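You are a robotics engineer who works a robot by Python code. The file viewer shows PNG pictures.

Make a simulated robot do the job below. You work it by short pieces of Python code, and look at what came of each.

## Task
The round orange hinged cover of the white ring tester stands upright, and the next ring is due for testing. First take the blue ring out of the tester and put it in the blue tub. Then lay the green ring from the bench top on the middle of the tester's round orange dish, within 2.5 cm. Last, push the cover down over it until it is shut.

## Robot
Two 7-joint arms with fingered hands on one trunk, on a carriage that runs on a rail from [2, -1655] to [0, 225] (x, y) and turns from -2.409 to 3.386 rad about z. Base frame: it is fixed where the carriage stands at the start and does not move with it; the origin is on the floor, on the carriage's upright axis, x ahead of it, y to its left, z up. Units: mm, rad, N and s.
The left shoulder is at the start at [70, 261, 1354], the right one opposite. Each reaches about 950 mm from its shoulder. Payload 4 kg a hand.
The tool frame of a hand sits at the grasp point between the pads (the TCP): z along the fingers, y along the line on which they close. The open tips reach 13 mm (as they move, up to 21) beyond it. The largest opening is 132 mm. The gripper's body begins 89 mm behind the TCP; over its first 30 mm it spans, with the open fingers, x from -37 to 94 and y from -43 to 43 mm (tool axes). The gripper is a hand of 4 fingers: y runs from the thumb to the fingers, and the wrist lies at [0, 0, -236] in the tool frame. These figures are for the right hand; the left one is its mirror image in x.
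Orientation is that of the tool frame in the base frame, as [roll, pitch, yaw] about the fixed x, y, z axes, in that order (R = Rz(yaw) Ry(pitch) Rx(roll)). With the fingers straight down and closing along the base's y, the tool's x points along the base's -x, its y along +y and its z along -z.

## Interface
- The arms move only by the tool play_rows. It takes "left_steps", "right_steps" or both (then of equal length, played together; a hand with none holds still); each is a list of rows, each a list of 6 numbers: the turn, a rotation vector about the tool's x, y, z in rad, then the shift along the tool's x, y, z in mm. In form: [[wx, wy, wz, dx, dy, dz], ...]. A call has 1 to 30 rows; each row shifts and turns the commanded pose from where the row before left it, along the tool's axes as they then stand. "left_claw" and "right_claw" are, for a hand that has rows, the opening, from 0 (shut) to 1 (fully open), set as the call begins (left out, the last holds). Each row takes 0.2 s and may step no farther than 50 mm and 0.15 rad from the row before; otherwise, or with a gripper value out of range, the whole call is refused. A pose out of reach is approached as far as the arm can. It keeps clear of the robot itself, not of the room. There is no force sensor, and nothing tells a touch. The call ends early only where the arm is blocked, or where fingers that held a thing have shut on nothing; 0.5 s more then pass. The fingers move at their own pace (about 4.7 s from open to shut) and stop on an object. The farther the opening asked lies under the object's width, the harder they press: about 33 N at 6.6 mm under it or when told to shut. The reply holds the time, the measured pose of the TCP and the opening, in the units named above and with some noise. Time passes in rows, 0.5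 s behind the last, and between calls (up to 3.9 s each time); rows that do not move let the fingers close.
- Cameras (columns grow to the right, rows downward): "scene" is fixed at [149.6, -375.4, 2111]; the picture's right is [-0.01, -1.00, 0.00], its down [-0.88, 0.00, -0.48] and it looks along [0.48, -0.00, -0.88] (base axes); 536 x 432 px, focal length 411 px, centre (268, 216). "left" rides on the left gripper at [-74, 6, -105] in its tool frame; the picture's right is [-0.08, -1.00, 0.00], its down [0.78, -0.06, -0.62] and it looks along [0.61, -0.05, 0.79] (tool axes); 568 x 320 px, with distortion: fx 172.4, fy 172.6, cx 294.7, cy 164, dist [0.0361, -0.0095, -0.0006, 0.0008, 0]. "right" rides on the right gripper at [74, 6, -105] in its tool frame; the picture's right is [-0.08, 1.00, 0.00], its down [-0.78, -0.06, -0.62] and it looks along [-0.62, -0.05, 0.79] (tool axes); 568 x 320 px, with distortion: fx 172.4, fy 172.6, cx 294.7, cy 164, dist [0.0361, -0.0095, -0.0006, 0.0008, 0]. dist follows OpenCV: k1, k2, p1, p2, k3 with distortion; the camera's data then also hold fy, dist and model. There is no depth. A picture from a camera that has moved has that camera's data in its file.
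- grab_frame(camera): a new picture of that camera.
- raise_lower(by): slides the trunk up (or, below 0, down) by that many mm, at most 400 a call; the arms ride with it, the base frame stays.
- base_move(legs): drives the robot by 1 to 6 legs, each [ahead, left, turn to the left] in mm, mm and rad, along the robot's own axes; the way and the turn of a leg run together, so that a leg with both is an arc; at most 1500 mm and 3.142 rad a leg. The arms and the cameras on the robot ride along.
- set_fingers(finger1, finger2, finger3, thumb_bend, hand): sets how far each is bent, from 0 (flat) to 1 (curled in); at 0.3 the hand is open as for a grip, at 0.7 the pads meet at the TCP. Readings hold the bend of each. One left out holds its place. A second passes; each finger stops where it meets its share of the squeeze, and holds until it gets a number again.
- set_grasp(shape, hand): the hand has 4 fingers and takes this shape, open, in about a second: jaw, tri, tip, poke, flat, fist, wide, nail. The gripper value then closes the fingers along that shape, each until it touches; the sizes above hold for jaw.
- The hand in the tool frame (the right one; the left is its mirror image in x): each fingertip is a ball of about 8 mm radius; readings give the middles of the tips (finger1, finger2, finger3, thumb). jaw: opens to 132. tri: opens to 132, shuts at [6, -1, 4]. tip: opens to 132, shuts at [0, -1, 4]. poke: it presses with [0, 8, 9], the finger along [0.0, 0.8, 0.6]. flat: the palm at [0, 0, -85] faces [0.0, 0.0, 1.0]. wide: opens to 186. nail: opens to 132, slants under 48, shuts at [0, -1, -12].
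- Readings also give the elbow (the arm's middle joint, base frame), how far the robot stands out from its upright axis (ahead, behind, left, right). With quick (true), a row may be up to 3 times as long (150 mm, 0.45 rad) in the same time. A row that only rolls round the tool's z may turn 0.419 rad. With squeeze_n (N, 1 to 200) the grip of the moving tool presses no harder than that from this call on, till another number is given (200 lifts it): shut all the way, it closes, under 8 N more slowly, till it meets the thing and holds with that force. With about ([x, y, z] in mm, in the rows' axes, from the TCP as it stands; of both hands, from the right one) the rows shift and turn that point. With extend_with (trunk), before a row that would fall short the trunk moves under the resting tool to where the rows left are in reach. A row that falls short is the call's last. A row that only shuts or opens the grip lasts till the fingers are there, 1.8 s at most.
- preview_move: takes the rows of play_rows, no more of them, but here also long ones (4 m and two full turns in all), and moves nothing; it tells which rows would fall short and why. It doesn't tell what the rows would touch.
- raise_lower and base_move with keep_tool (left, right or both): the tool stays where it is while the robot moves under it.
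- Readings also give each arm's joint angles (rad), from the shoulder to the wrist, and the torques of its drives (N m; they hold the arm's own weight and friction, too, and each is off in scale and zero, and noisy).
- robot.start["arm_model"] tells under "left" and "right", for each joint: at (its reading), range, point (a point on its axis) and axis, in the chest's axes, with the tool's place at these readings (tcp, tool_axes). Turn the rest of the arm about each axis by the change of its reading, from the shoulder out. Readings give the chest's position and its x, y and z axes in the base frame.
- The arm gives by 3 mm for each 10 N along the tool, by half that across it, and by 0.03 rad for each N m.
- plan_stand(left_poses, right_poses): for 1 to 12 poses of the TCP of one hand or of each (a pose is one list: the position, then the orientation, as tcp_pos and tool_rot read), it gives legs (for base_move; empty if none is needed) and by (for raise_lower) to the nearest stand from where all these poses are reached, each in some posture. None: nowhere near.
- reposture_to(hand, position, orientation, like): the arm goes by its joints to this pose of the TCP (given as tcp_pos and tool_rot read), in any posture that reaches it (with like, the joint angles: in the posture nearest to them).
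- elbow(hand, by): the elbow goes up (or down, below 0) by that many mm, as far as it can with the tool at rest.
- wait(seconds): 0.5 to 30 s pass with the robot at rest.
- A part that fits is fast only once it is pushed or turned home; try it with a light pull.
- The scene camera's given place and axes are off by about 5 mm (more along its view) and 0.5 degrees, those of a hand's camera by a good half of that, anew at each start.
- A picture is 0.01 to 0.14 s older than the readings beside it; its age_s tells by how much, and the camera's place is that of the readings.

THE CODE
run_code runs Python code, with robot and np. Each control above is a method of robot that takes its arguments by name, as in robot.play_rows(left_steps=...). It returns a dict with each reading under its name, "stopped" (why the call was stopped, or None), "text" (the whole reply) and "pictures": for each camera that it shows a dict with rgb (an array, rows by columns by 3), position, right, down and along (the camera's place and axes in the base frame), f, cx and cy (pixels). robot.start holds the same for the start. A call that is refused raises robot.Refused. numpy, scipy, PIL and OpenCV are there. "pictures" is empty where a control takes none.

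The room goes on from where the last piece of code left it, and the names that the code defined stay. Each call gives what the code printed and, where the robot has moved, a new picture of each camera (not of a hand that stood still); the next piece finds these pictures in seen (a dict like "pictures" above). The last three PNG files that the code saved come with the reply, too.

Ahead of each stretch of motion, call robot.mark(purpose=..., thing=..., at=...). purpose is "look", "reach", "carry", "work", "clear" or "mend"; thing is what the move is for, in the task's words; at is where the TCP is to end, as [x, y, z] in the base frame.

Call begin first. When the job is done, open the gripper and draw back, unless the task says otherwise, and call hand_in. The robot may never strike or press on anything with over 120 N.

Request:
begin()

```text
The code runs in /workdir/runs/start0.
time_s: 0.0
left_tcp_pos: [409.8, -26.8, 1474.5]
left_tool_rot: [-3.14, 0.0, -3.14]
left_finger_gap: 131.9
left_shape: jaw
left_bend: [0.3, 0.3, 0.3, 0.3]
left_fingertips: [[-23.4, 74.6, 4.6], [-0.4, 74.5, 5.5], [23.2, 73.8, 5.0], [0.4, -75.4, 3.8]]
left_joint angles: [2.353, 0.152, -1.655, 1.309, -0.826, 1.796, -0.358]
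left_joint torques: [12.94, 6.17, 9.6, -4.36, 1.23, 0.16, 0.03]
left_elbow: [337.0, 285.3, 1615.2]
right_tcp_pos: [279.0, -299.6, 1385.3]
right_tool_rot: [3.141, 0.002, 3.14]
right_finger_gap: 131.8
right_shape: jaw
right_bend: [0.3, 0.3, 0.3, 0.3]
right_fingertips: [[22.9, 73.9, 4.9], [-0.8, 74.6, 5.4], [-23.4, 73.5, 4.9], [0.4, -75.4, 4.2]]
right_joint angles: [0.162, 2.213, 0.41, 2.196, -0.723, 1.599, 2.297]
right_joint torques: [5.72, 11.37, 6.78, -5.46, 1.04, -0.06, 0.02]
right_elbow: [60.9, -551.9, 1590.0]
trunk travel left (down, up): [-832.0, 108.0]
robot x, y, heading: [-0.9, -1.5, 0.003]
stands out: [517.0, 219.0, 435.0, 1865.0]
chest position: [0.2, -0.0, 1354.9]
chest axes: [[1.0, 0.0, 0.0], [0.0, 1.0, 0.0], [0.0, 0.0, 1.0]]
at 0 s; pictures: scene, right, left
```

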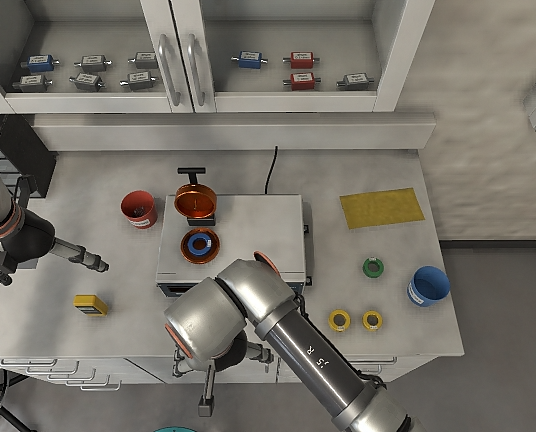

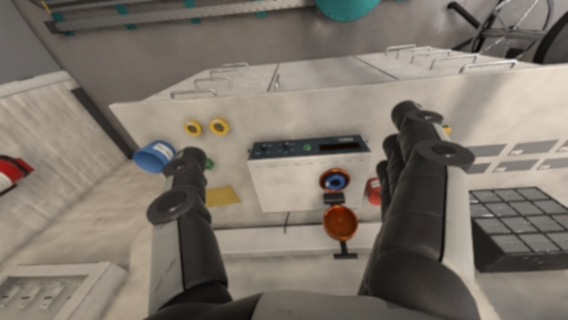

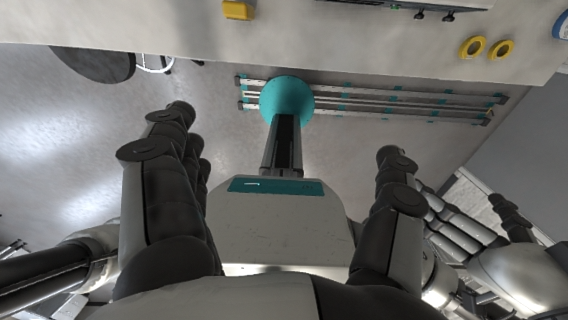

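```python
import numpy as np, cv2, json
from PIL import Image
s=robot.start
for k,v in s.items():
    if k not in('pictures','text'): print(k, v)
for c,p in s['pictures'].items():
    print(c,{k:(v if k!='rgb' else v.shape) for k,v in p.items()})
def save(p,name,box=None,sc=2):
    im=p['rgb'] if isinstance(p,dict) else p
    if box is not None:
        im=im[box[1]:box[3],box[0]:box[2]]
    im=cv2.resize(im,None,fx=sc,fy=sc,interpolation=cv2.INTER_CUBIC)
    Image.fromarray(im).save(name)
save(s['pictures']['scene'],'a.png',None,2.5)
save(s['pictures']['scene'],'b.png',(140,150,280,310),7)
save(s['pictures']['right'],'c.png',(120,90,420,280),4)
```

```text
stopped None
time_s 0.0
left_tcp_pos [409.8, -26.8, 1474.5]
left_tool_rot [-3.14, 0.0, -3.14]
left_finger_gap 131.9
left_shape jaw
left_bend [0.3, 0.3, 0.3, 0.3]
left_fingertips [[-23.4, 74.6, 4.6], [-0.4, 74.5, 5.5], [23.2, 73.8, 5.0], [0.4, -75.4, 3.8]]
left_joint angles [2.353, 0.152, -1.655, 1.309, -0.826, 1.796, -0.358]
left_joint torques [12.94, 6.17, 9.6, -4.36, 1.23, 0.16, 0.03]
left_elbow [337.0, 285.3, 1615.2]
right_tcp_pos [279.0, -299.6, 1385.3]
right_tool_rot [3.141, 0.002, 3.14]
right_finger_gap 131.8
right_shape jaw
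right_bend [0.3, 0.3, 0.3, 0.3]
right_fingertips [[22.9, 73.9, 4.9], [-0.8, 74.6, 5.4], [-23.4, 73.5, 4.9], [0.4, -75.4, 4.2]]
right_joint angles [0.162, 2.213, 0.41, 2.196, -0.723, 1.599, 2.297]
right_joint torques [5.72, 11.37, 6.78, -5.46, 1.04, -0.06, 0.02]
right_elbow [60.9, -551.9, 1590.0]
trunk travel left (down, up) [-832.0, 108.0]
robot x, y, heading [-0.9, -1.5, 0.003]
stands out [517.0, 219.0, 435.0, 1865.0]
chest position [0.2, -0.0, 1354.9]
chest axes [[1.0, 0.0, 0.0], [0.0, 1.0, 0.0], [0.0, 0.0, 1.0]]
arm_model {'left': {'at': [2.35253, 0.15202, -1.6551, 1.309, -0.82484, 1.79594, -0.35797], 'range': [[-1.15192, 2.96706], [-0.40143, 2.56563], [-2.56563, 2.56563], [0.03491, 2.51327], [-2.86234, 2.86234], [-2.00713, 2.00713], [-3.00197, 3.00197]], 'point': [[70.0, 187.9, 0.0], [70.0, 261.0, 0.0], [148.4, 277.9, 77.8], [336.6, 286.6, 260.9], [392.7, 202.7, 305.4], [409.0, -25.0, 356.1], [408.9, -25.1, 301.1]], 'axis': [[0.0, -1.0, 0.0], [-0.7045, 0.0, 0.7097], [-0.7015, -0.1515, -0.6964], [0.693, 0.0833, -0.7161], [-0.3424, 0.9122, -0.2252], [0.9363, 0.3512, -0.0008], [0.0001, 0.0022, 1.0]], 'slides': [False, False, False, False, False, False, False], 'tcp': [408.9, -25.5, 119.7], 'tool_axes': [[-1.0, -0.0009, 0.0001], [-0.0009, 1.0, -0.0022], [-0.0001, -0.0022, -1.0]]}, 'right': {'at': [0.16179, 2.21273, 0.4105, 2.19493, -0.72222, 1.59872, 2.2972], 'range': [[-1.15192, 2.96706], [-0.40143, 2.56563], [-2.56563, 2.56563], [0.03491, 2.51327], [-2.86234, 2.86234], [-2.00713, 2.00713], [-3.00197, 3.00197]], 'point': [[70.0, -188.0, 0.0], [70.0, -261.1, 0.0], [59.2, -350.6, 66.1], [60.8, -552.0, 234.7], [153.2, -498.0, 261.4], [278.5, -300.7, 268.2], [278.7, -300.7, 213.2]], 'axis': [[0.0, -1.0, 0.0], [-0.9869, 0.0, -0.1611], [-0.0965, -0.8009, 0.5909], [-0.5122, 0.549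, 0.6605], [0.7489, 0.662, 0.0305], [-0.6623, 0.7493, -0.0003], [0.0021, 0.0014, -1.0]], 'slides': [False, False, False, False, False, False, False], 'tcp': [279.0, -300.4, 31.9], 'tool_axes': [[-1.0, 0.0025, -0.0021], [0.0025, 1.0, 0.0014], [0.0021, 0.0014, -1.0]]}}
scene {'position': array([ 149.6, -375.4, 2111. ]), 'right': array([-0.0056, -1.    ,  0.    ]), 'down': array([-0.8761,  0.0049, -0.4821]), 'along': array([ 0.4821, -0.0027, -0.8761]), 'f': 410.6, 'cx': 268.0, 'cy': 216.0, 'age_s': 0.02, 'rgb': (432, 536, 3)}
right {'position': array([ 203.7, -295. , 1492.2]), 'right': array([0.0788, 0.9969, 0.002 ]), 'down': array([ 0.7845, -0.0633,  0.6169]), 'along': array([ 0.6151, -0.0469, -0.787 ]), 'f': 172.4, 'cx': 294.7, 'cy': 164.0, 'fy': 172.6, 'dist': array([ 0.0361, -0.0095, -0.0006,  0.0008,  0.    ]), 'model': 'radial', 'age_s': 0.042, 'rgb': (320, 568, 3)}
left {'position': array([ 483. ,  -20.3, 1579.7]), 'right': array([ 0.0772, -0.997 ,  0.0024]), 'down': array([-0.7854, -0.0593,  0.6162]), 'along': array([-0.6142, -0.0495, -0.7876]), 'f': 172.4, 'cx': 294.7, 'cy': 164.0, 'fy': 172.6, 'dist': array([ 0.0361, -0.0095, -0.0006,  0.0008,  0.    ]), 'model': 'radial', 'age_s': 0.023, 'rgb': (320, 568, 3)}
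at 0 s; pictures: a.png, b.png, c.png
```

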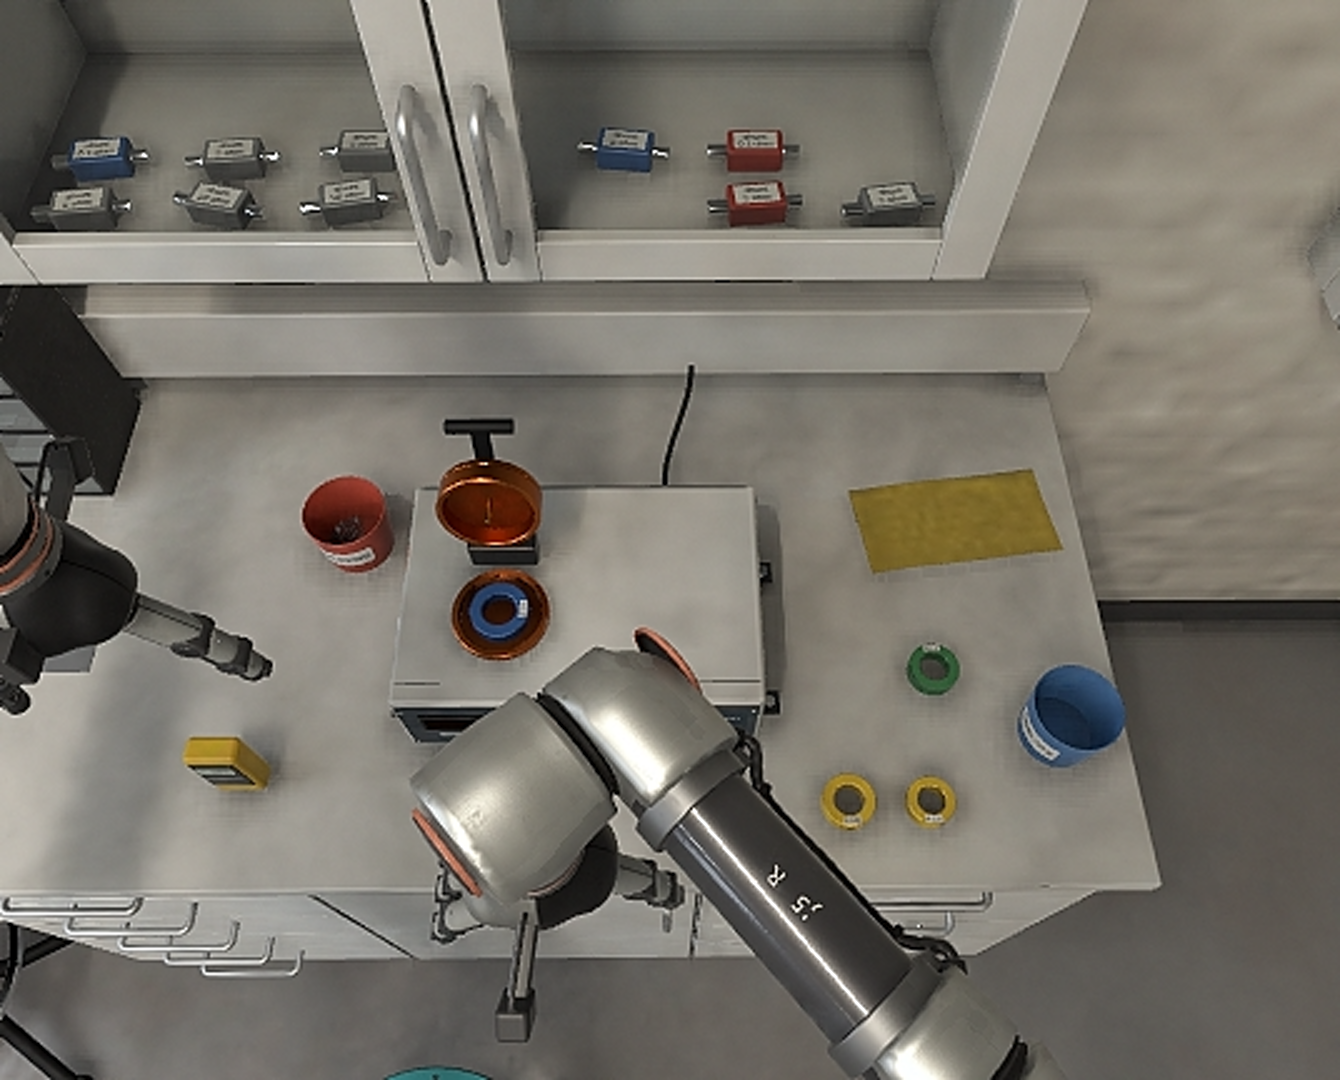

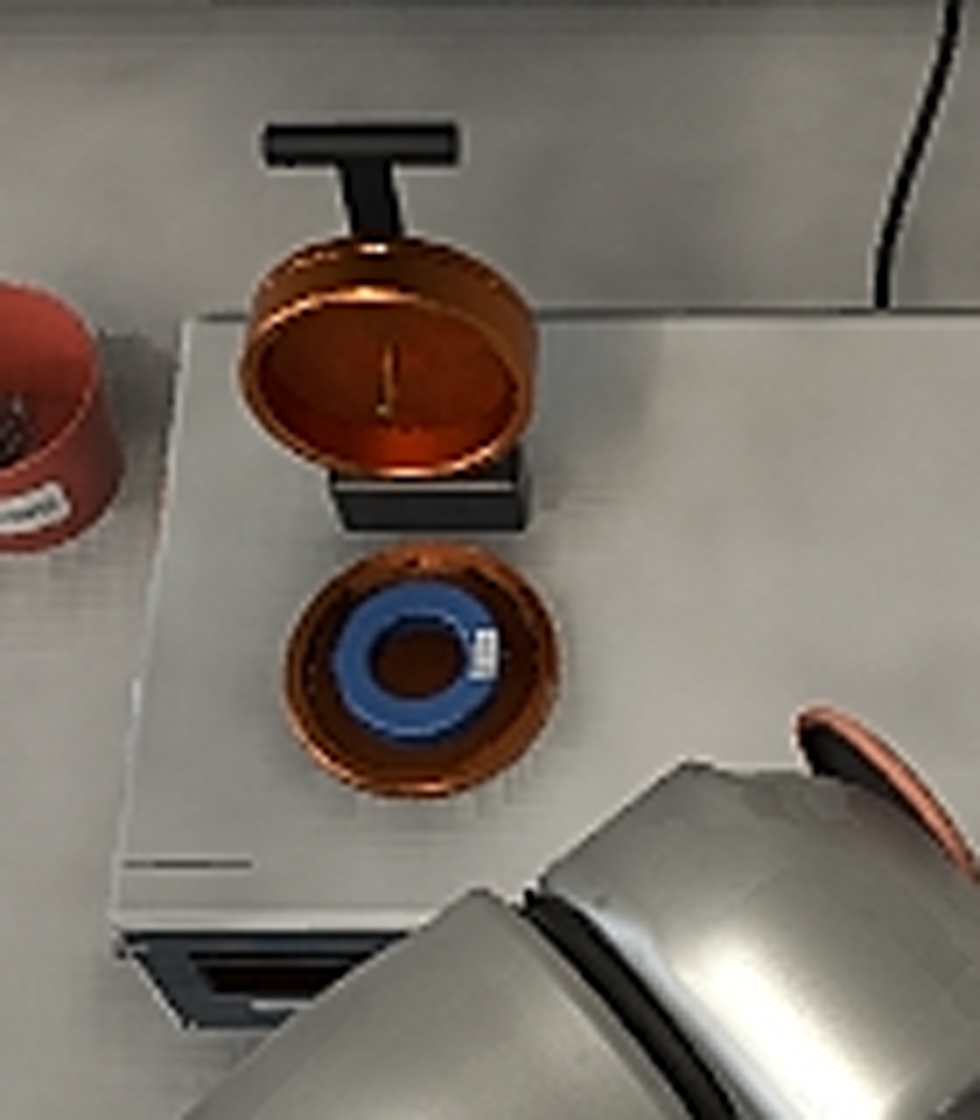

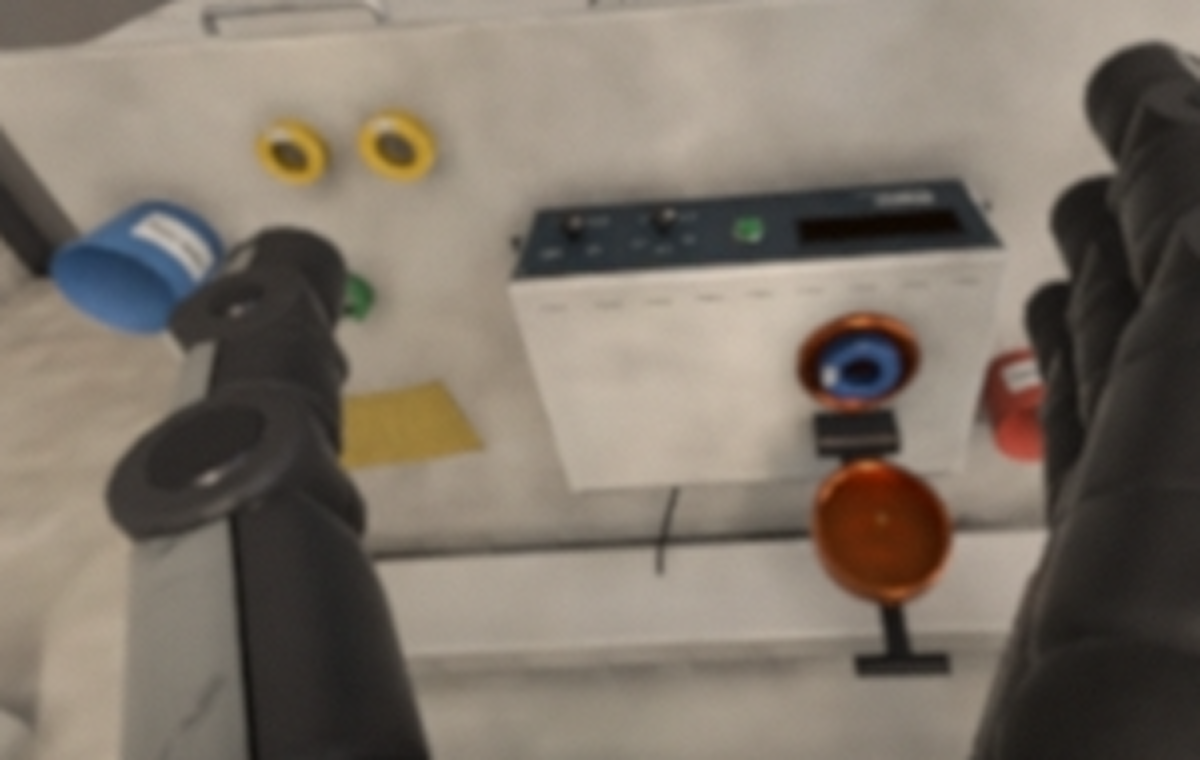

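```python
from scipy.spatial.transform import Rotation as Rot
def ray(p,u,v):
    if 'dist' in p:
        K=np.array([[p['f'],0,p['cx']],[0,p['fy'],p['cy']],[0,0,1]])
        x,y=cv2.undistortPoints(np.array([[[u,v]]],float),K,np.array(p['dist'],float))[0,0]
    else:
        x=(u-p['cx'])/p['f'];y=(v-p['cy'])/p['f']
    d=np.array(p['right'])*x+np.array(p['down'])*y+np.array(p['along'])
    return np.array(p['position'],float),d/np.linalg.norm(d)
def proj(p,P):
    P=np.atleast_2d(P).astype(float)-p['position']
    c=np.stack([P@p['right'],P@p['down'],P@p['along']],1)
    if 'dist' in p:
        K=np.array([[p['f'],0,p['cx']],[0,p['fy'],p['cy']],[0,0,1]])
        return cv2.projectPoints(c,np.zeros(3),np.zeros(3),K,np.array(p['dist'],float))[0][:,0]
    return np.stack([c[:,0]/c[:,2]*p['f']+p['cx'],c[:,1]/c[:,2]*p['f']+p['cy']],1)
def tri(*obs):
    A=np.zeros((3,3));b=np.zeros(3);rs=[]
    for p,u,v in obs:
        o,d=ray(p,u,v);M=np.eye(3)-np.outer(d,d);A+=M;b+=M@o;rs.append((o,M))
    X=np.linalg.solve(A,b)
    return X.round(1),[round(float(np.linalg.norm(M@(X-o))),1) for o,M in rs]
def onz(p,u,v,z):
    o,d=ray(p,u,v);return (o+d*(z-o[2])/d[2]).round(1)
def un(box,sc,X,Y): return (box[0]+(X+.5)/sc-.5,box[1]+(Y+.5)/sc-.5)
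S0=s['pictures']['scene'];R0=s['pictures']['right'];L0=s['pictures']['left']
a=lambda X,Y:(S0,)+un((0,0),2.5,X,Y)
b=lambda X,Y:(S0,)+un((140,150),7,X,Y)
c=lambda X,Y:(R0,)+un((120,90),4,X,Y)
print('ring top',tri(b(418,657),c(862,368)))
print('ring label',tri(b(485,655),c(829,377)))
print('dish rim',tri(b(422,670),c(859,360)))
print('handle L',tri(b(264,143),c(949,663)))
print('handle R',tri(b(459,143),c(856,665)))
print('cover rim ctr',tri(b(388,382),c(882,530)))
print('tester FL',tri(b(112,915),c(1004,252)))
print('tester BL',tri(b(186,320),c(962,472)))
print('tester BR',tri(a(752,487),c(574,490)))
print('tester FR',tri(a(764,703),c(511,285)))
print('yellow1',tri(a(848,799),c(397,147)))
print('yellow2',tri(a(931,801),c(292,153)))
print('cloth',tri(a(850,491),c(484,448)),tri(a(874,572),c(441,381)))
print('tub rim',tri(a(1078,708),c(113,285)))
print('bench corner',tri(a(1161,885),(R0,109,104)))
save(L0,'d.png',(400,0,568,100),6)
save(S0,'e.png',(320,240,470,345),8)
```

```text
ring top (array([ 650.8, -181.5, 1038.6]), [0.8, 0.8])
ring label (array([ 644. , -212.6, 1054.6]), [2.0, 2.0])
dish rim (array([ 649. , -182.4, 1030. ]), [1.2, 1.2])
handle L (array([ 761. , -148.1, 1246.9]), [1.5, 1.5])
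handle R (array([ 760.6, -218.6, 1246.6]), [0.7, 0.7])
cover rim ctr (array([ 705.6, -185.7, 1168.2]), [1.6, 1.6])
tester FL (array([ 551.6,  -63.3, 1010.1]), [2.7, 2.7])
tester BL (array([ 819.3,  -65.4, 1030.3]), [1.0, 1.0])
tester BR (array([ 820.6, -480.3, 1028.4]), [0.5, 0.5])
tester FR (array([ 540. , -480.6, 1028.1]), [0.4, 0.4])
yellow1 (array([ 458.5, -583.3,  924.2]), [1.5, 1.5])
yellow2 (array([ 457.1, -679.1,  922.5]), [0.3, 0.3])
cloth (array([ 889.2, -628.2,  904.5]), [1.9, 1.9]) (array([ 765. , -647.5,  903.8]), [0.4, 0.4])
tub rim (array([ 541.5, -843.5,  992.8]), [3.2, 3.2])
bench corner (array([ 365.7, -936.6,  894.5]), [1.4, 1.4])
at 0 s; pictures: d.png, e.png
```

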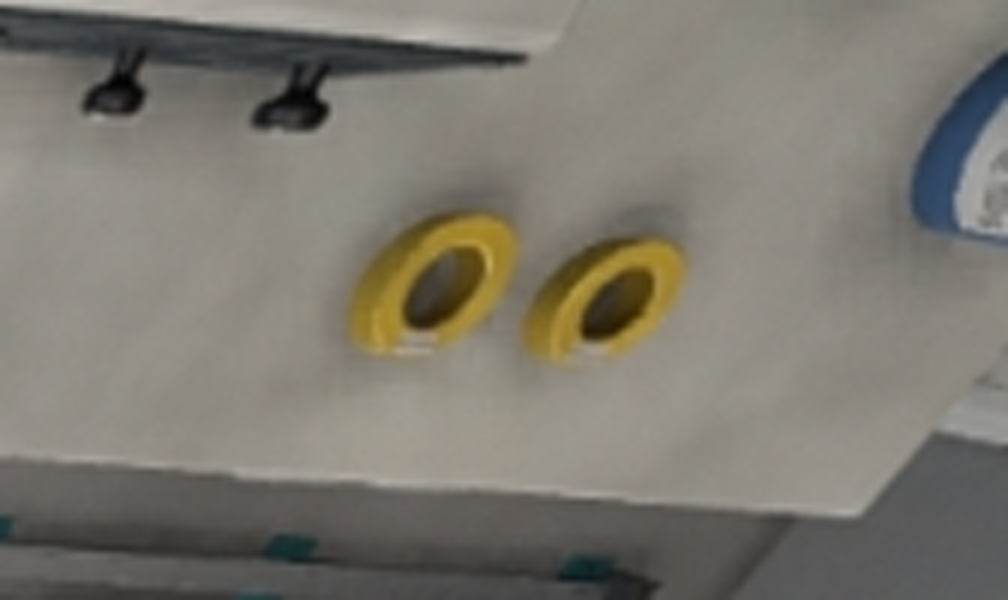

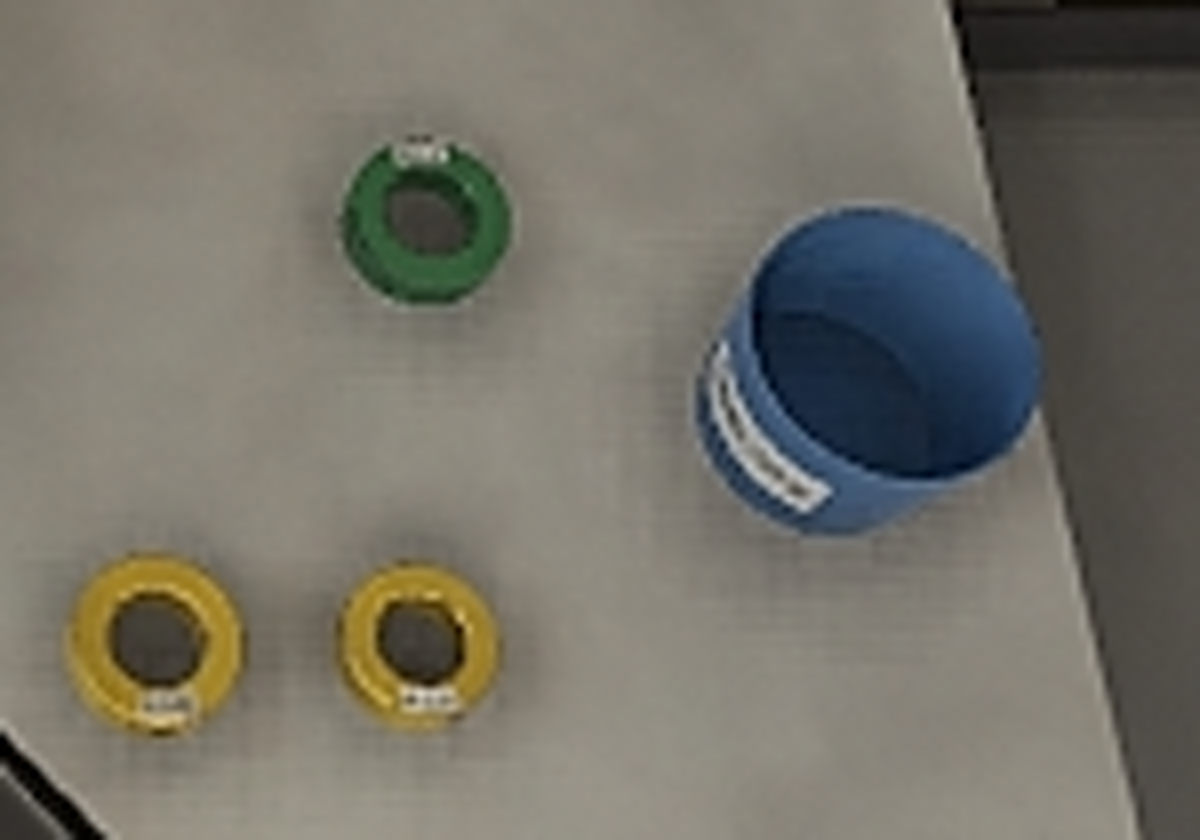

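```python
def grab(cam,n=6):
    ps=[robot.grab_frame(camera=cam)['pictures'][cam] for _ in range(n)]
    p=dict(ps[-1])
    p['rgb']=np.mean([q['rgb'].astype(float) for q in ps],0).round().astype(np.uint8)
    for k in('position','right','down','along'): p[k]=np.mean([q[k] for q in ps],0)
    return p
S1=grab('scene');R1=grab('right');L1=grab('left')
r=robot.grab_frame(camera='scene');print(r['text'])
print(R1['position'],R1['along'])
save(S1,'a.png',(165,160,235,275),10)
save(R1,'b.png',(305,160,375,265),10)
save(R1,'c.png',None,2.5)
```

```text
taken
[ 203.7 -295.  1492.2] [ 0.6151 -0.0469 -0.787 ]
at 0 s; pictures: a.png, b.png, c.png
```

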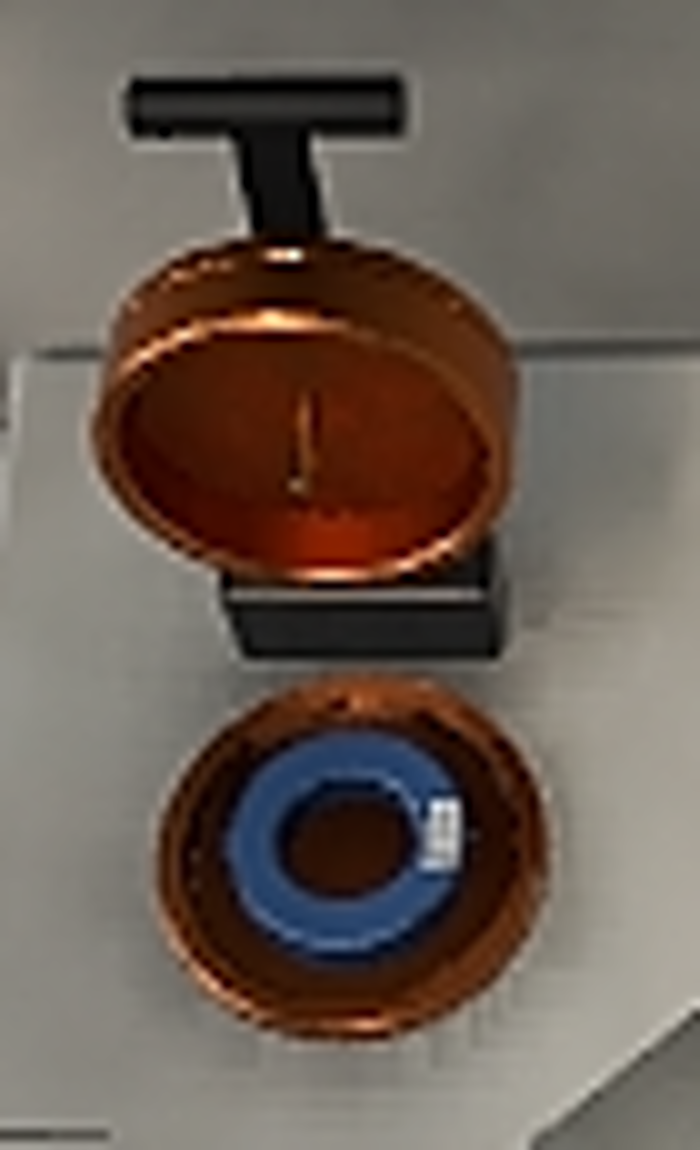

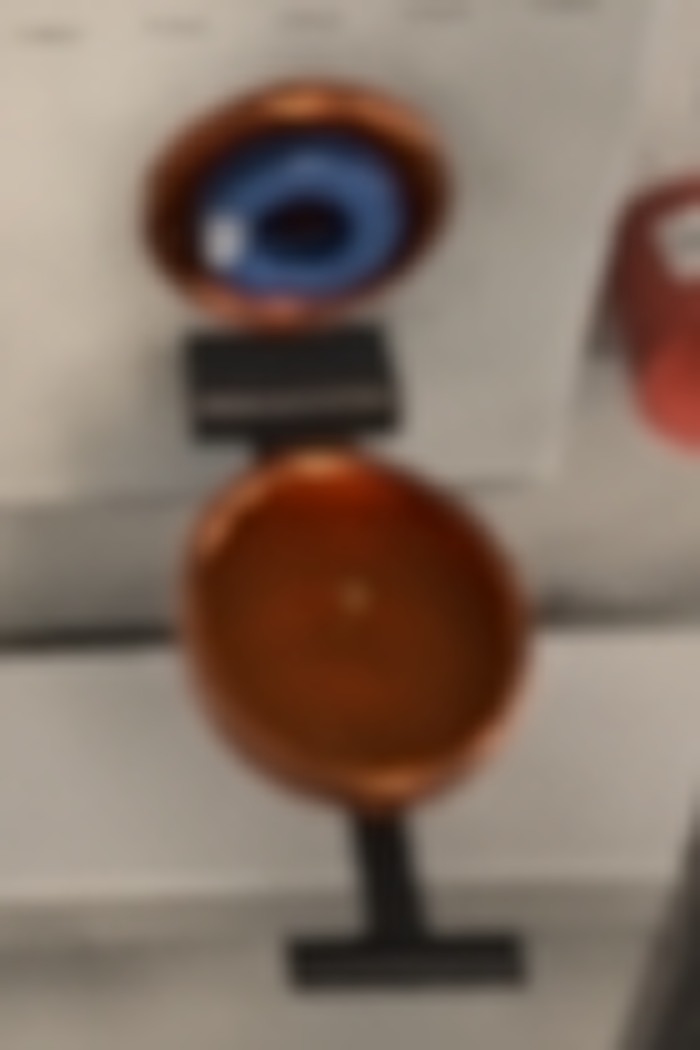

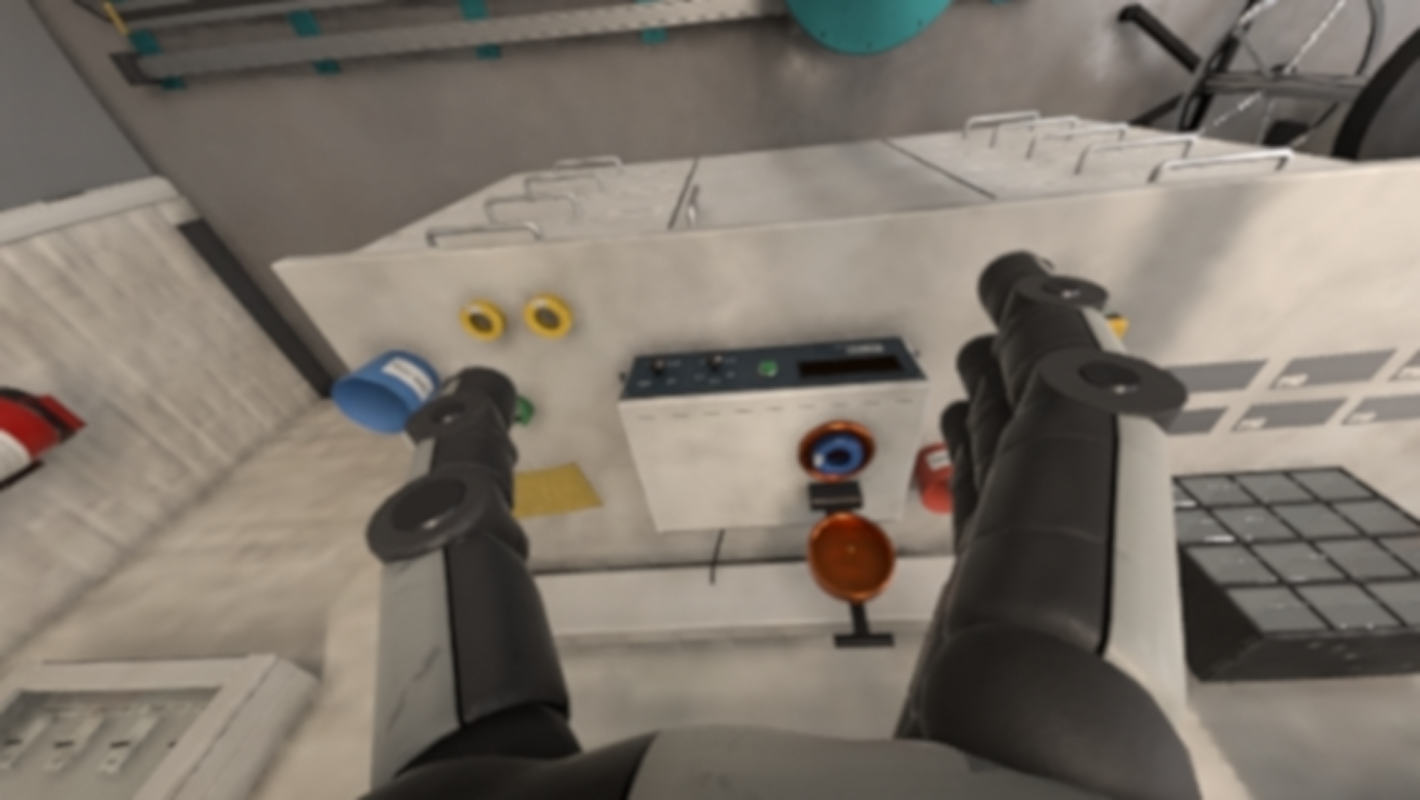

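```python
b=lambda X,Y:(S1,)+un((165,160),10,X,Y)
c=lambda X,Y:(R1,)+un((305,160),10,X,Y)
print('ring top',tri(b(344,838),c(306,228)))
print('label',tri(b(442,835),c(225,240)))
print('dish',tri(b(353,855),c(297,208)))
print('handle L',tri(b(128,105),c(524,962)),'R',tri(b(406,105),c(290,965)))
print('rim top',tri(b(283,322),c(378,782)))
print('rim bottom',tri(b(330,575),c(322,460)))
print('pin tip',tri(b(298,487),c(353,595)))
print('block bottom L',tri(b(243,658),c(384,322)),'R',tri(b(503,657),c(183,332)))
print('block top L',tri(b(222,594),c(398,398)),'R',tri(b(492,594),c(190,408)))
e=lambda X,Y:un((320,240),8,X,Y)
for z in(915,922): print('green',onz(S1,*e(432,214),z),onz(S1,*e(350,214),z),onz(S1,*e(514,214),z))
for z in(990,1000,1010): print('tub',onz(S1,*e(895,343),z),onz(S1,*e(750,325),z),onz(S1,*e(1041,365),z))
print('tub bottom', onz(S1,*e(697,400),900),onz(S1,*e(835,537),900),onz(S1,*e(800,312),903),onz(S1,*e(935,430),903))
# cupboard
for z in (1400,1450,1500,1550): print('cupb',onz(S1,*un((0,0),2.5,987,279),z))
print(tri(a(987,279),(R1,)+un((0,0),2.5,275,655)))
print(tri(a(1090,282),(R1,)+un((0,0),2.5,320,680)))
D=[np.pi,0,np.pi]
print(robot.plan_stand(right_poses=[[648,-183,1045]+D,[648,-183,1150]+D,[541,-843,1000]+D,[541,-843,1100]+D,[620,-700,912]+D,[780,-183,1250]+D])['text'])
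```

```text
ring top (array([ 648.1, -182.2, 1045.1]), [1.4, 1.4])
label (array([ 646. , -211.6, 1051.1]), [1.8, 1.8])
dish (array([ 647.1, -183.6, 1035.6]), [1.5, 1.5])
handle L (array([ 759.6, -148.7, 1248.6]), [1.4, 1.4]) R (array([ 759.9, -218.9, 1247.4]), [0.8, 0.8])
rim top (array([ 714.9, -187.5, 1215.4]), [2.3, 2.3])
rim bottom (array([ 700. , -184.2, 1106.9]), [2.1, 2.1])
pin tip (array([ 695.7, -185.2, 1163.6]), [2.7, 2.7])
block bottom L (array([ 712.5, -146. , 1033.5]), [1.6, 1.6]) R (array([ 711.8, -223. , 1034.1]), [1.6, 1.6])
block top L (array([ 715.2, -147.1, 1068.6]), [3.0, 3.0]) R (array([ 713.4, -224.5, 1070.2]), [2.3, 2.3])
green [ 627.  -706.9  915. ] [ 627.2 -675.   915. ] [ 626.8 -738.8  915. ]
green [ 624.2 -704.9  922. ] [ 624.4 -673.2  922. ] [ 624.1 -736.7  922. ]
tub [ 546.9 -845.3  990. ] [ 553.9 -794.6  990. ] [ 538.4 -895.7  990. ]
tub [ 543.3 -841.1 1000. ] [ 550.3 -790.9 1000. ] [ 534.9 -891.1 1000. ]
tub [ 539.8 -836.9 1010. ] [ 546.7 -787.2 1010. ] [ 531.4 -886.5 1010. ]
tub bottom [ 556.3 -802.7  900. ] [ 502.7 -845.5  900. ] [ 590.5 -847.5  903. ] [ 543.  -890.1  903. ]
cupb [ 814. -670. 1400.]
cupb [ 767.3 -649.3 1450. ]
cupb [ 720.5 -628.5 1500. ]
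cupb [ 673.8 -607.8 1550. ]
(array([ 695.9, -710.1, 1367.4]), [121.6, 121.6])
(array([ 853.9, -859.5, 1273.2]), [69.0, 69.0])
legs: [[0.2, -224.0, 0.0], [0.0, 0.0, 0.524]]
by: 0.0
at 0 s; pictures: scene
```

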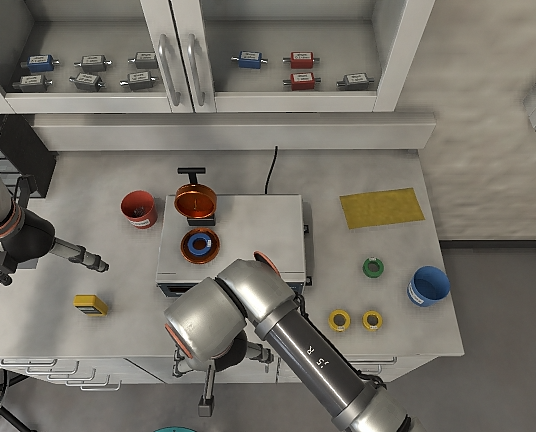

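```python
def RR(rot): return Rot.from_euler('xyz',rot).as_matrix()
def show(r):
    for k in('stopped','time_s','right_tcp_pos','right_tool_rot','right_finger_gap','right_bend','right_fingertips','right_joint angles','right_joint torques','right_elbow','left_tcp_pos','robot x, y, heading','chest position'):
        print(k,r.get(k))
robot.mark(purpose='reach',thing='blue ring',at=[382,-339,1385])
r=robot.base_move(legs=[[0,-190,0],[0,0,0.45]])
show(r)
```

```text
stopped None
time_s 3.0
right_tcp_pos [381.8, -332.4, 1386.0]
right_tool_rot [3.14, 0.002, -2.692]
right_finger_gap 131.8
right_bend [0.3, 0.3, 0.3, 0.3]
right_fingertips [[22.9, 73.9, 4.9], [-0.8, 74.6, 5.4], [-23.4, 73.5, 4.9], [0.4, -75.4, 4.2]]
right_joint angles [0.162, 2.213, 0.41, 2.196, -0.723, 1.599, 2.297]
right_joint torques [5.95, 11.45, 6.69, -5.08, 1.07, -0.06, 0.07]
right_elbow [295.8, -653.6, 1589.8]
left_tcp_pos [378.5, -28.8, 1475.4]
robot x, y, heading [2.1, -182.6, 0.453]
chest position [-0.0, -184.1, 1353.9]
at 3 s; pictures: scene, right, left
```

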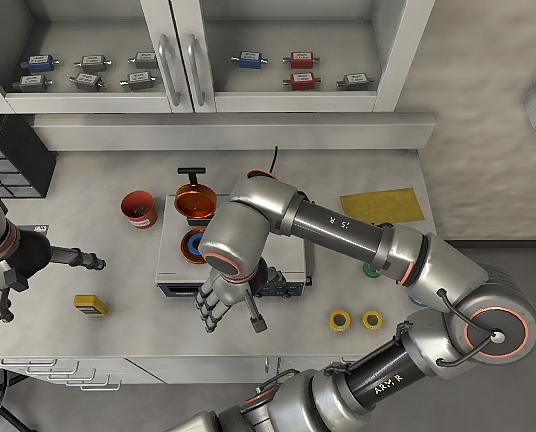

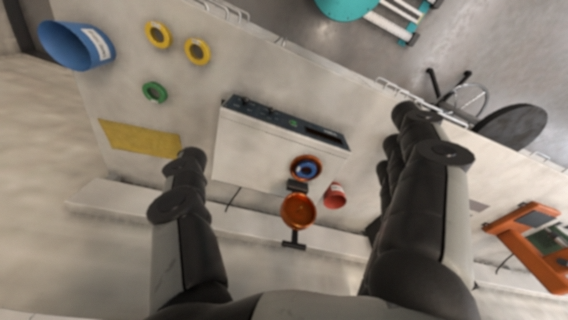

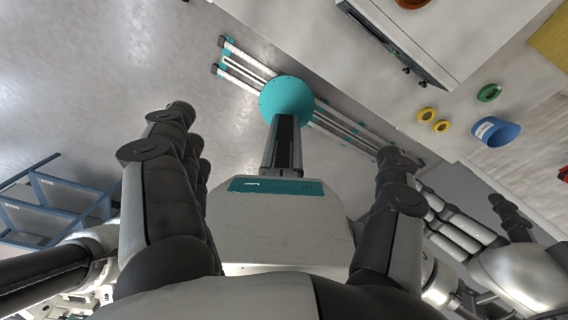

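```python
S2=grab('scene');R2=grab('right');L2=grab('left')
save(R2,'a.png',(20,0,220,130),6)
save(L2,'b.png',(400,60,550,170),8)
save(R2,'c.png',(0,180,568,320),2.5)
```

```text
at 3 s; pictures: a.png, b.png, c.png
```

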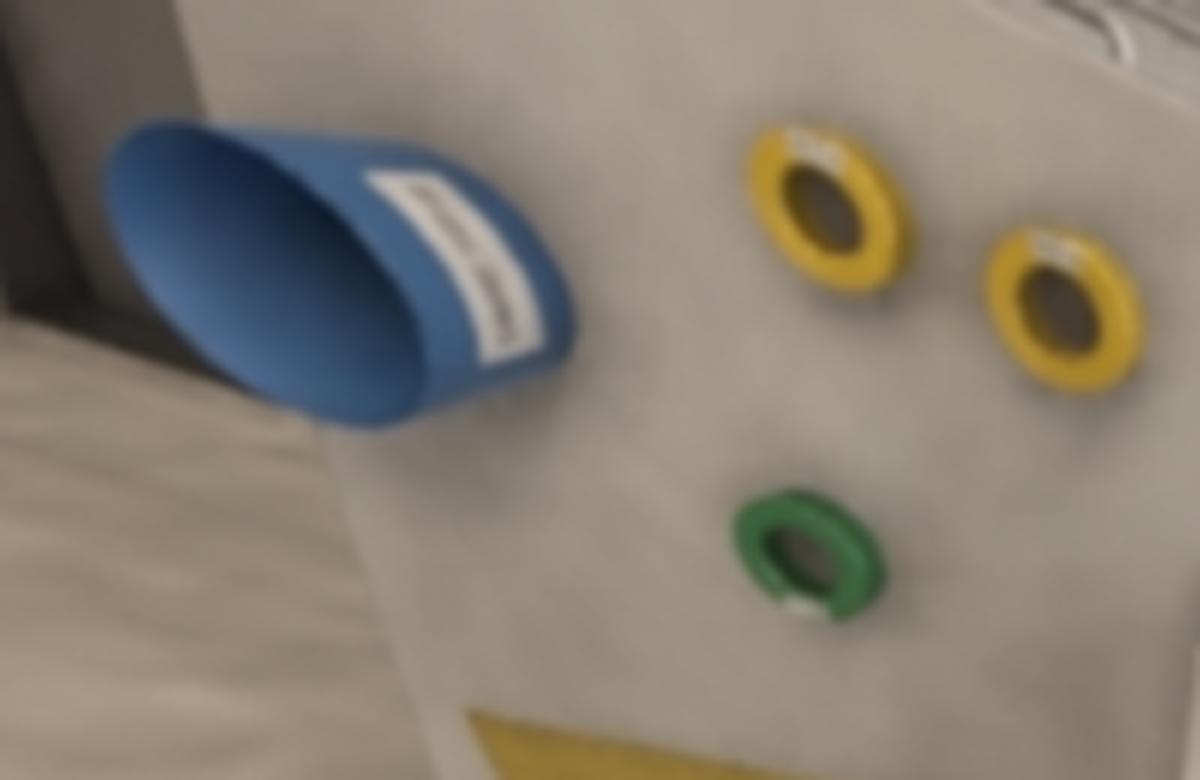

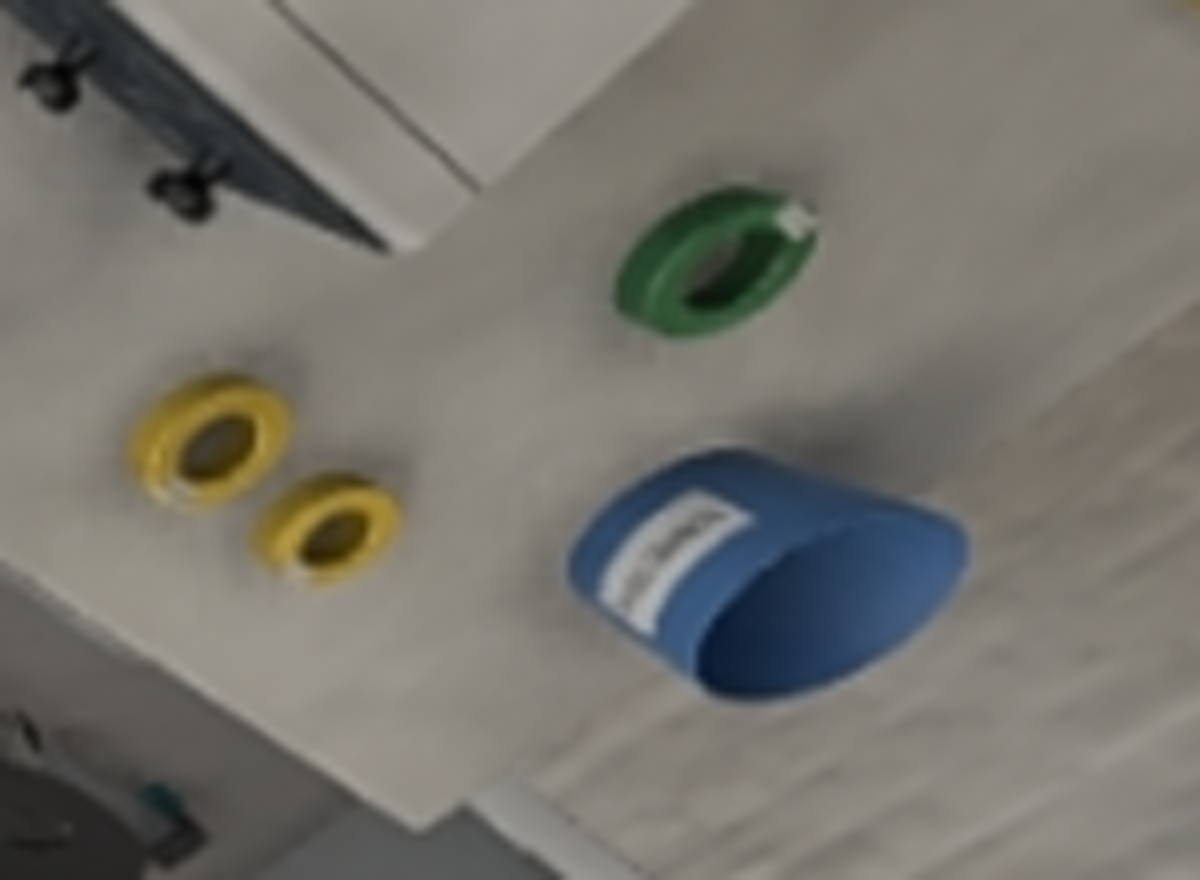

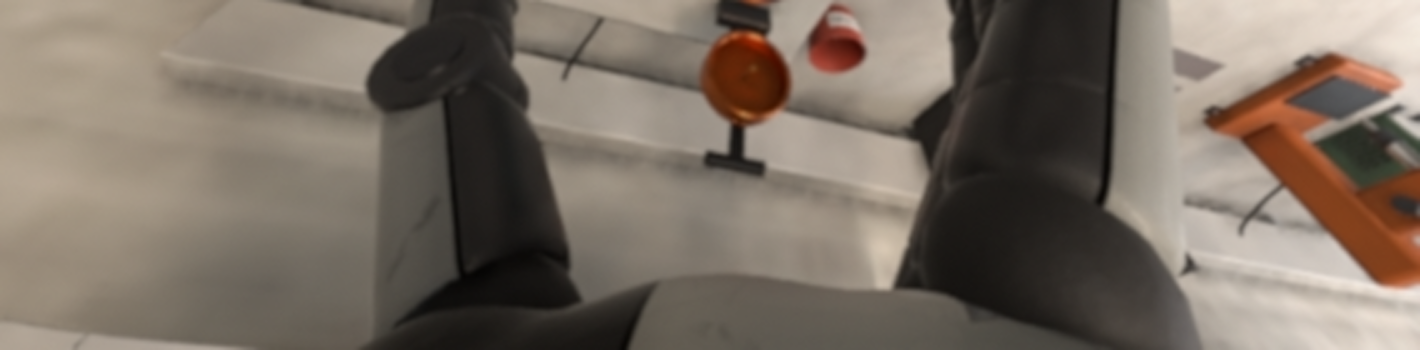

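```python
from scipy.optimize import least_squares
ra=lambda X,Y:(R2,)+un((20,0),6,X,Y)
lb=lambda X,Y:(L2,)+un((400,60),8,X,Y)
se=lambda X,Y:(S1,)+un((320,240),8,X,Y)
def fitcirc(obs,x0,fixz=None):
    def f(q):
        z=q[2] if fixz is None else fixz
        out=[]
        for p,u,v in obs:
            o,d=ray(p,u,v);P=o+d*(z-o[2])/d[2]
            out.append(np.hypot(*(P[:2]-q[:2]))-q[3])
        return np.array(out)
    r=least_squares(f,x0);return r.x.round(1),np.std(r.fun).round(2)
tR=[ra(105,190),ra(130,133),ra(175,120),ra(260,150),ra(350,225),ra(415,320),ra(425,385),ra(370,428),ra(270,400),ra(160,305)]
tL=[lb(695,665),lb(740,585),lb(830,530),lb(920,508),lb(968,545),lb(920,620),lb(830,682),lb(745,703)]
tS=[se(750,325),se(790,235),se(865,206),se(980,250),se(1041,365),se(1000,455),se(925,480),se(810,435)]
print('tub',fitcirc(tR+tL+tS,[543,-841,1000,50]))
for t in(tR,tL,tS):print(fitcirc(t,[543,-841,1000,50],1000))
print('green label',tri(ra(806,607),lb(797,218),se(421,152)))
print('green top',tri(ra(803,560),lb(732,268),se(432,214)))
print('y1',tri(ra(1062,311),lb(217,447),se(158,640)),'y2',tri(ra(822,209),lb(335,535),se(421,642)))
print('cloth',tri(ra(466,708),a(1063,548)),'corner',tri(lb(420,832),a(1161,885)))
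print('cupb',tri(a(932,279),(R2,)+un((0,180),2.5,86,334)))
# finger joints in tool frame
camT=dict(R0);camT.update(position=np.array([74,6,-105.]))
Rt=RR(s['right_tool_rot'])
for k in('right','down','along'):camT[k]=Rt.T@R0[k]
camT['position']=Rt.T@(R0['position']-s['right_tcp_pos']);print(camT['position'])
def onx(p,u,v,x):
    o,d=ray(p,u,v);return (o+d*(x-o[0])/d[0]).round(1)
for n,X,Y,x in(('thA',425,512,11),('thB',447,412,10),('fA',1112,380,34),('fB',1062,291,33)):
    print(n,onx(camT,*un((0,0),2.5,X,Y),x))
```

```text
tub (array([ 555.8, -856.2,  974.9,   51.8]), np.float64(4.2))
(array([ 545.6, -838.9,  994.5,   49.6]), np.float64(0.46))
(array([ 551.7, -815.8, 1000. ,   49.2]), np.float64(1.18))
(array([ 544.2, -841.4, 1008.3,   50.6]), np.float64(0.31))
green label (array([ 657.5, -709.8,  911.7]), [4.6, 2.7, 3.8])
green top (array([ 632.8, -711.4,  908.6]), [3.9, 2.7, 3.8])
y1 (array([ 465.7, -590. ,  906.3]), [3.8, 1.9, 3.6]) y2 (array([ 465.1, -687.2,  906.3]), [5.2, 2.9, 4.3])
cloth (array([ 797.2, -901.7,  908.3]), [0.2, 0.2]) corner (array([ 370.7, -941.1,  886.3]), [2.1, 2.1])
cupb (array([ 798.1, -613.6, 1417.1]), [0.1, 0.1])
[  75.09328023    4.54351042 -107.04772663]
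thA [ 11.  -62.4 -51. ]
thB [ 10.  -77.3 -16.3]
fA [ 34.   57.5 -52.5]
fB [ 33.   69.5 -19.1]
at 3 s; pictures: none, as the robot has not moved
```

```python
from scipy.spatial.transform import Slerp
def Rtool(tilt=0,yaw=0,roll=0):
    # fingers down, tilt>0: fingers point forward; yaw about base z
    return (Rot.from_euler('z',yaw,degrees=True)*Rot.from_euler('y',-tilt,degrees=True)*Rot.from_euler('x',roll,degrees=True)).as_matrix()@np.diag([-1.,1,-1])
cmd={'p':np.array(r['right_tcp_pos'],float),'R':RR(r['right_tool_rot'])}
def rows_from(poses,p=None,R=None):
    p=cmd['p'].copy() if p is None else p;R=cmd['R'].copy() if R is None else R;rows=[]
    for q,Q in poses:
        rows.append([float(x) for x in np.r_[Rot.from_matrix(R.T@Q).as_rotvec(),R.T@(q-p)]]);p,R=q,Q
    return rows
def path(pts,R1=None,vmax=42,blend=40,wmax=0.13,nmin=3,rspan=(0,1)):
    P=[cmd['p']]+[np.array(q,float) for q in pts];R0_=cmd['R'];R1=R0_ if R1 is None else R1
    dense=[P[0]]
    for i in range(1,len(P)-1):
        u=P[i-1]-P[i];v=P[i+1]-P[i];lu,lv=np.linalg.norm(u),np.linalg.norm(v)
        A=P[i]+u/lu*min(blend,lu/2);B=P[i]+v/lv*min(blend,lv/2)
        for t in np.linspace(0,1,20):dense.append((1-t)**2*A+2*t*(1-t)*P[i]+t*t*B)
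    dense.append(P[-1]);dense=np.array(dense)
    sl=np.r_[0,np.cumsum(np.linalg.norm(np.diff(dense,axis=0),axis=1))];Lh=sl[-1]
    ang=Rot.from_matrix(R0_.T@R1).magnitude();sp=Slerp([0,1],Rot.from_matrix([R0_,R1]))
    for n in range(nmin,60):
        w=np.array([min(1,(i+.7)/2.7,(n-i-.4)/3.2) for i in range(n)]);w/=w.sum()
        if w.max()*Lh<=vmax and w.max()*ang/(rspan[1]-rspan[0])<=wmax:break
    out=[]
    for f in np.cumsum(w):
        q=np.array([np.interp(f*Lh,sl,dense[:,k]) for k in range(3)])
        out.append((q,sp(np.clip((f-rspan[0])/(rspan[1]-rspan[0]),0,1)).as_matrix()))
    return out
def play(poses,**kw):
    rows=rows_from(poses)
    r=robot.play_rows(right_steps=rows,**kw)
    cmd['p'],cmd['R']=poses[-1][0].copy(),poses[-1][1].copy()
    show(r)
    print('rows',len(rows),'err',(np.array(r['right_tcp_pos'])-cmd['p']).round(1),Rot.from_matrix(RR(r['right_tool_rot'])@cmd['R'].T).as_rotvec().round(4))
    return r
def prev(poses): print(robot.preview_move(right_steps=rows_from(poses))['text'])
ps=path([[585,-195,1215],[625,-183,1130]],Rtool(12),blend=80)
prev(ps)
robot.mark(purpose='reach',thing='blue ring',at=[625,-183,1130])
r=robot.set_grasp(shape='tip',hand='right');show(r)
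r=play(ps,right_claw=80/132)
```

```text
every row is in reach
right fingertips at the last pose, as now bent (base frame): [[604.0, -108.0, 1121.0], [627.0, -108.0, 1126.0], [649.0, -108.0, 1130.0], [627.0, -257.0, 1127.0]]
stopped None
time_s 3.9
right_tcp_pos [381.4, -330.9, 1386.3]
right_tool_rot [3.14, 0.002, -2.692]
right_finger_gap 131.9
right_bend [0.05, 0.3, 0.05, 0.24]
right_fingertips [[22.5, 99.6, -9.1], [-0.8, 74.6, 5.4], [-22.0, 99.0, -9.0], [0.6, -76.1, 3.6]]
right_joint angles [0.162, 2.213, 0.41, 2.196, -0.723, 1.599, 2.297]
right_joint torques [5.52, 11.65, 6.7, -5.35, 1.1, -0.09, 0.04]
right_elbow [295.8, -653.6, 1589.8]
left_tcp_pos [380.0, -26.7, 1473.8]
robot x, y, heading [2.1, -182.5, 0.453]
chest position [-0.3, -182.7, 1354.6]
stopped None
time_s 6.8
right_tcp_pos [625.2, -182.1, 1131.0]
right_tool_rot [3.14, 0.209, -3.139]
right_finger_gap 79.6
right_bend [0.03, 0.46, 0.03, 0.46]
right_fingertips [[22.5, 99.6, -9.1], [-0.6, 47.7, 4.6], [-22.0, 99.0, -9.0], [-0.1, -50.7, 2.8]]
right_joint angles [-0.888, 2.513, 0.607, 1.761, -1.292, 0.958, 2.866]
right_joint torques [18.58, 4.97, 9.68, -3.11, 0.63, -0.28, 0.02]
right_elbow [499.1, -457.1, 1530.6]
left_tcp_pos [378.8, -28.3, 1474.8]
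robot x, y, heading [2.1, -182.5, 0.453]
chest position [0.6, -183.1, 1354.5]
rows 12 err [0.2 0.9 1. ] [0.0016 0.0004 0.0029]
at 7 s; pictures: scene, right
```

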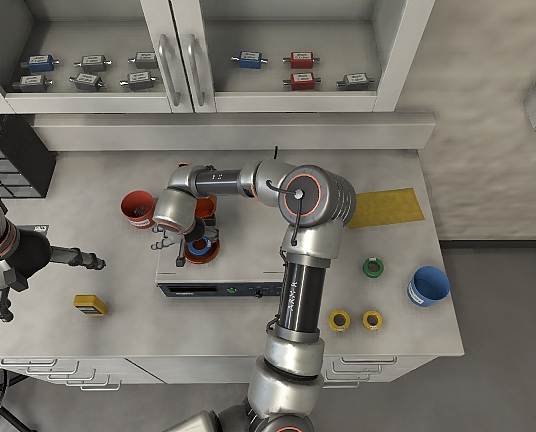

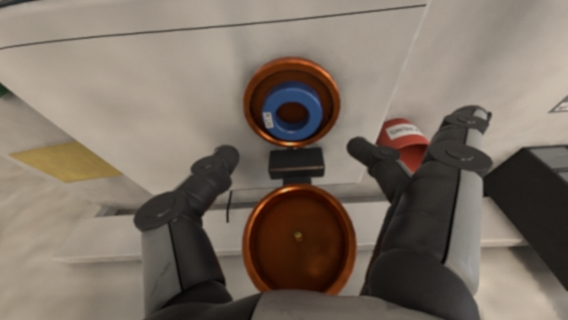

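```python
S3=grab('scene');R3=grab('right')
save(R3,'a.png',(235,45,350,190),8)
save(R3,'b.png',(230,135,370,305),6)
```

```text
at 7 s; pictures: a.png, b.png
```

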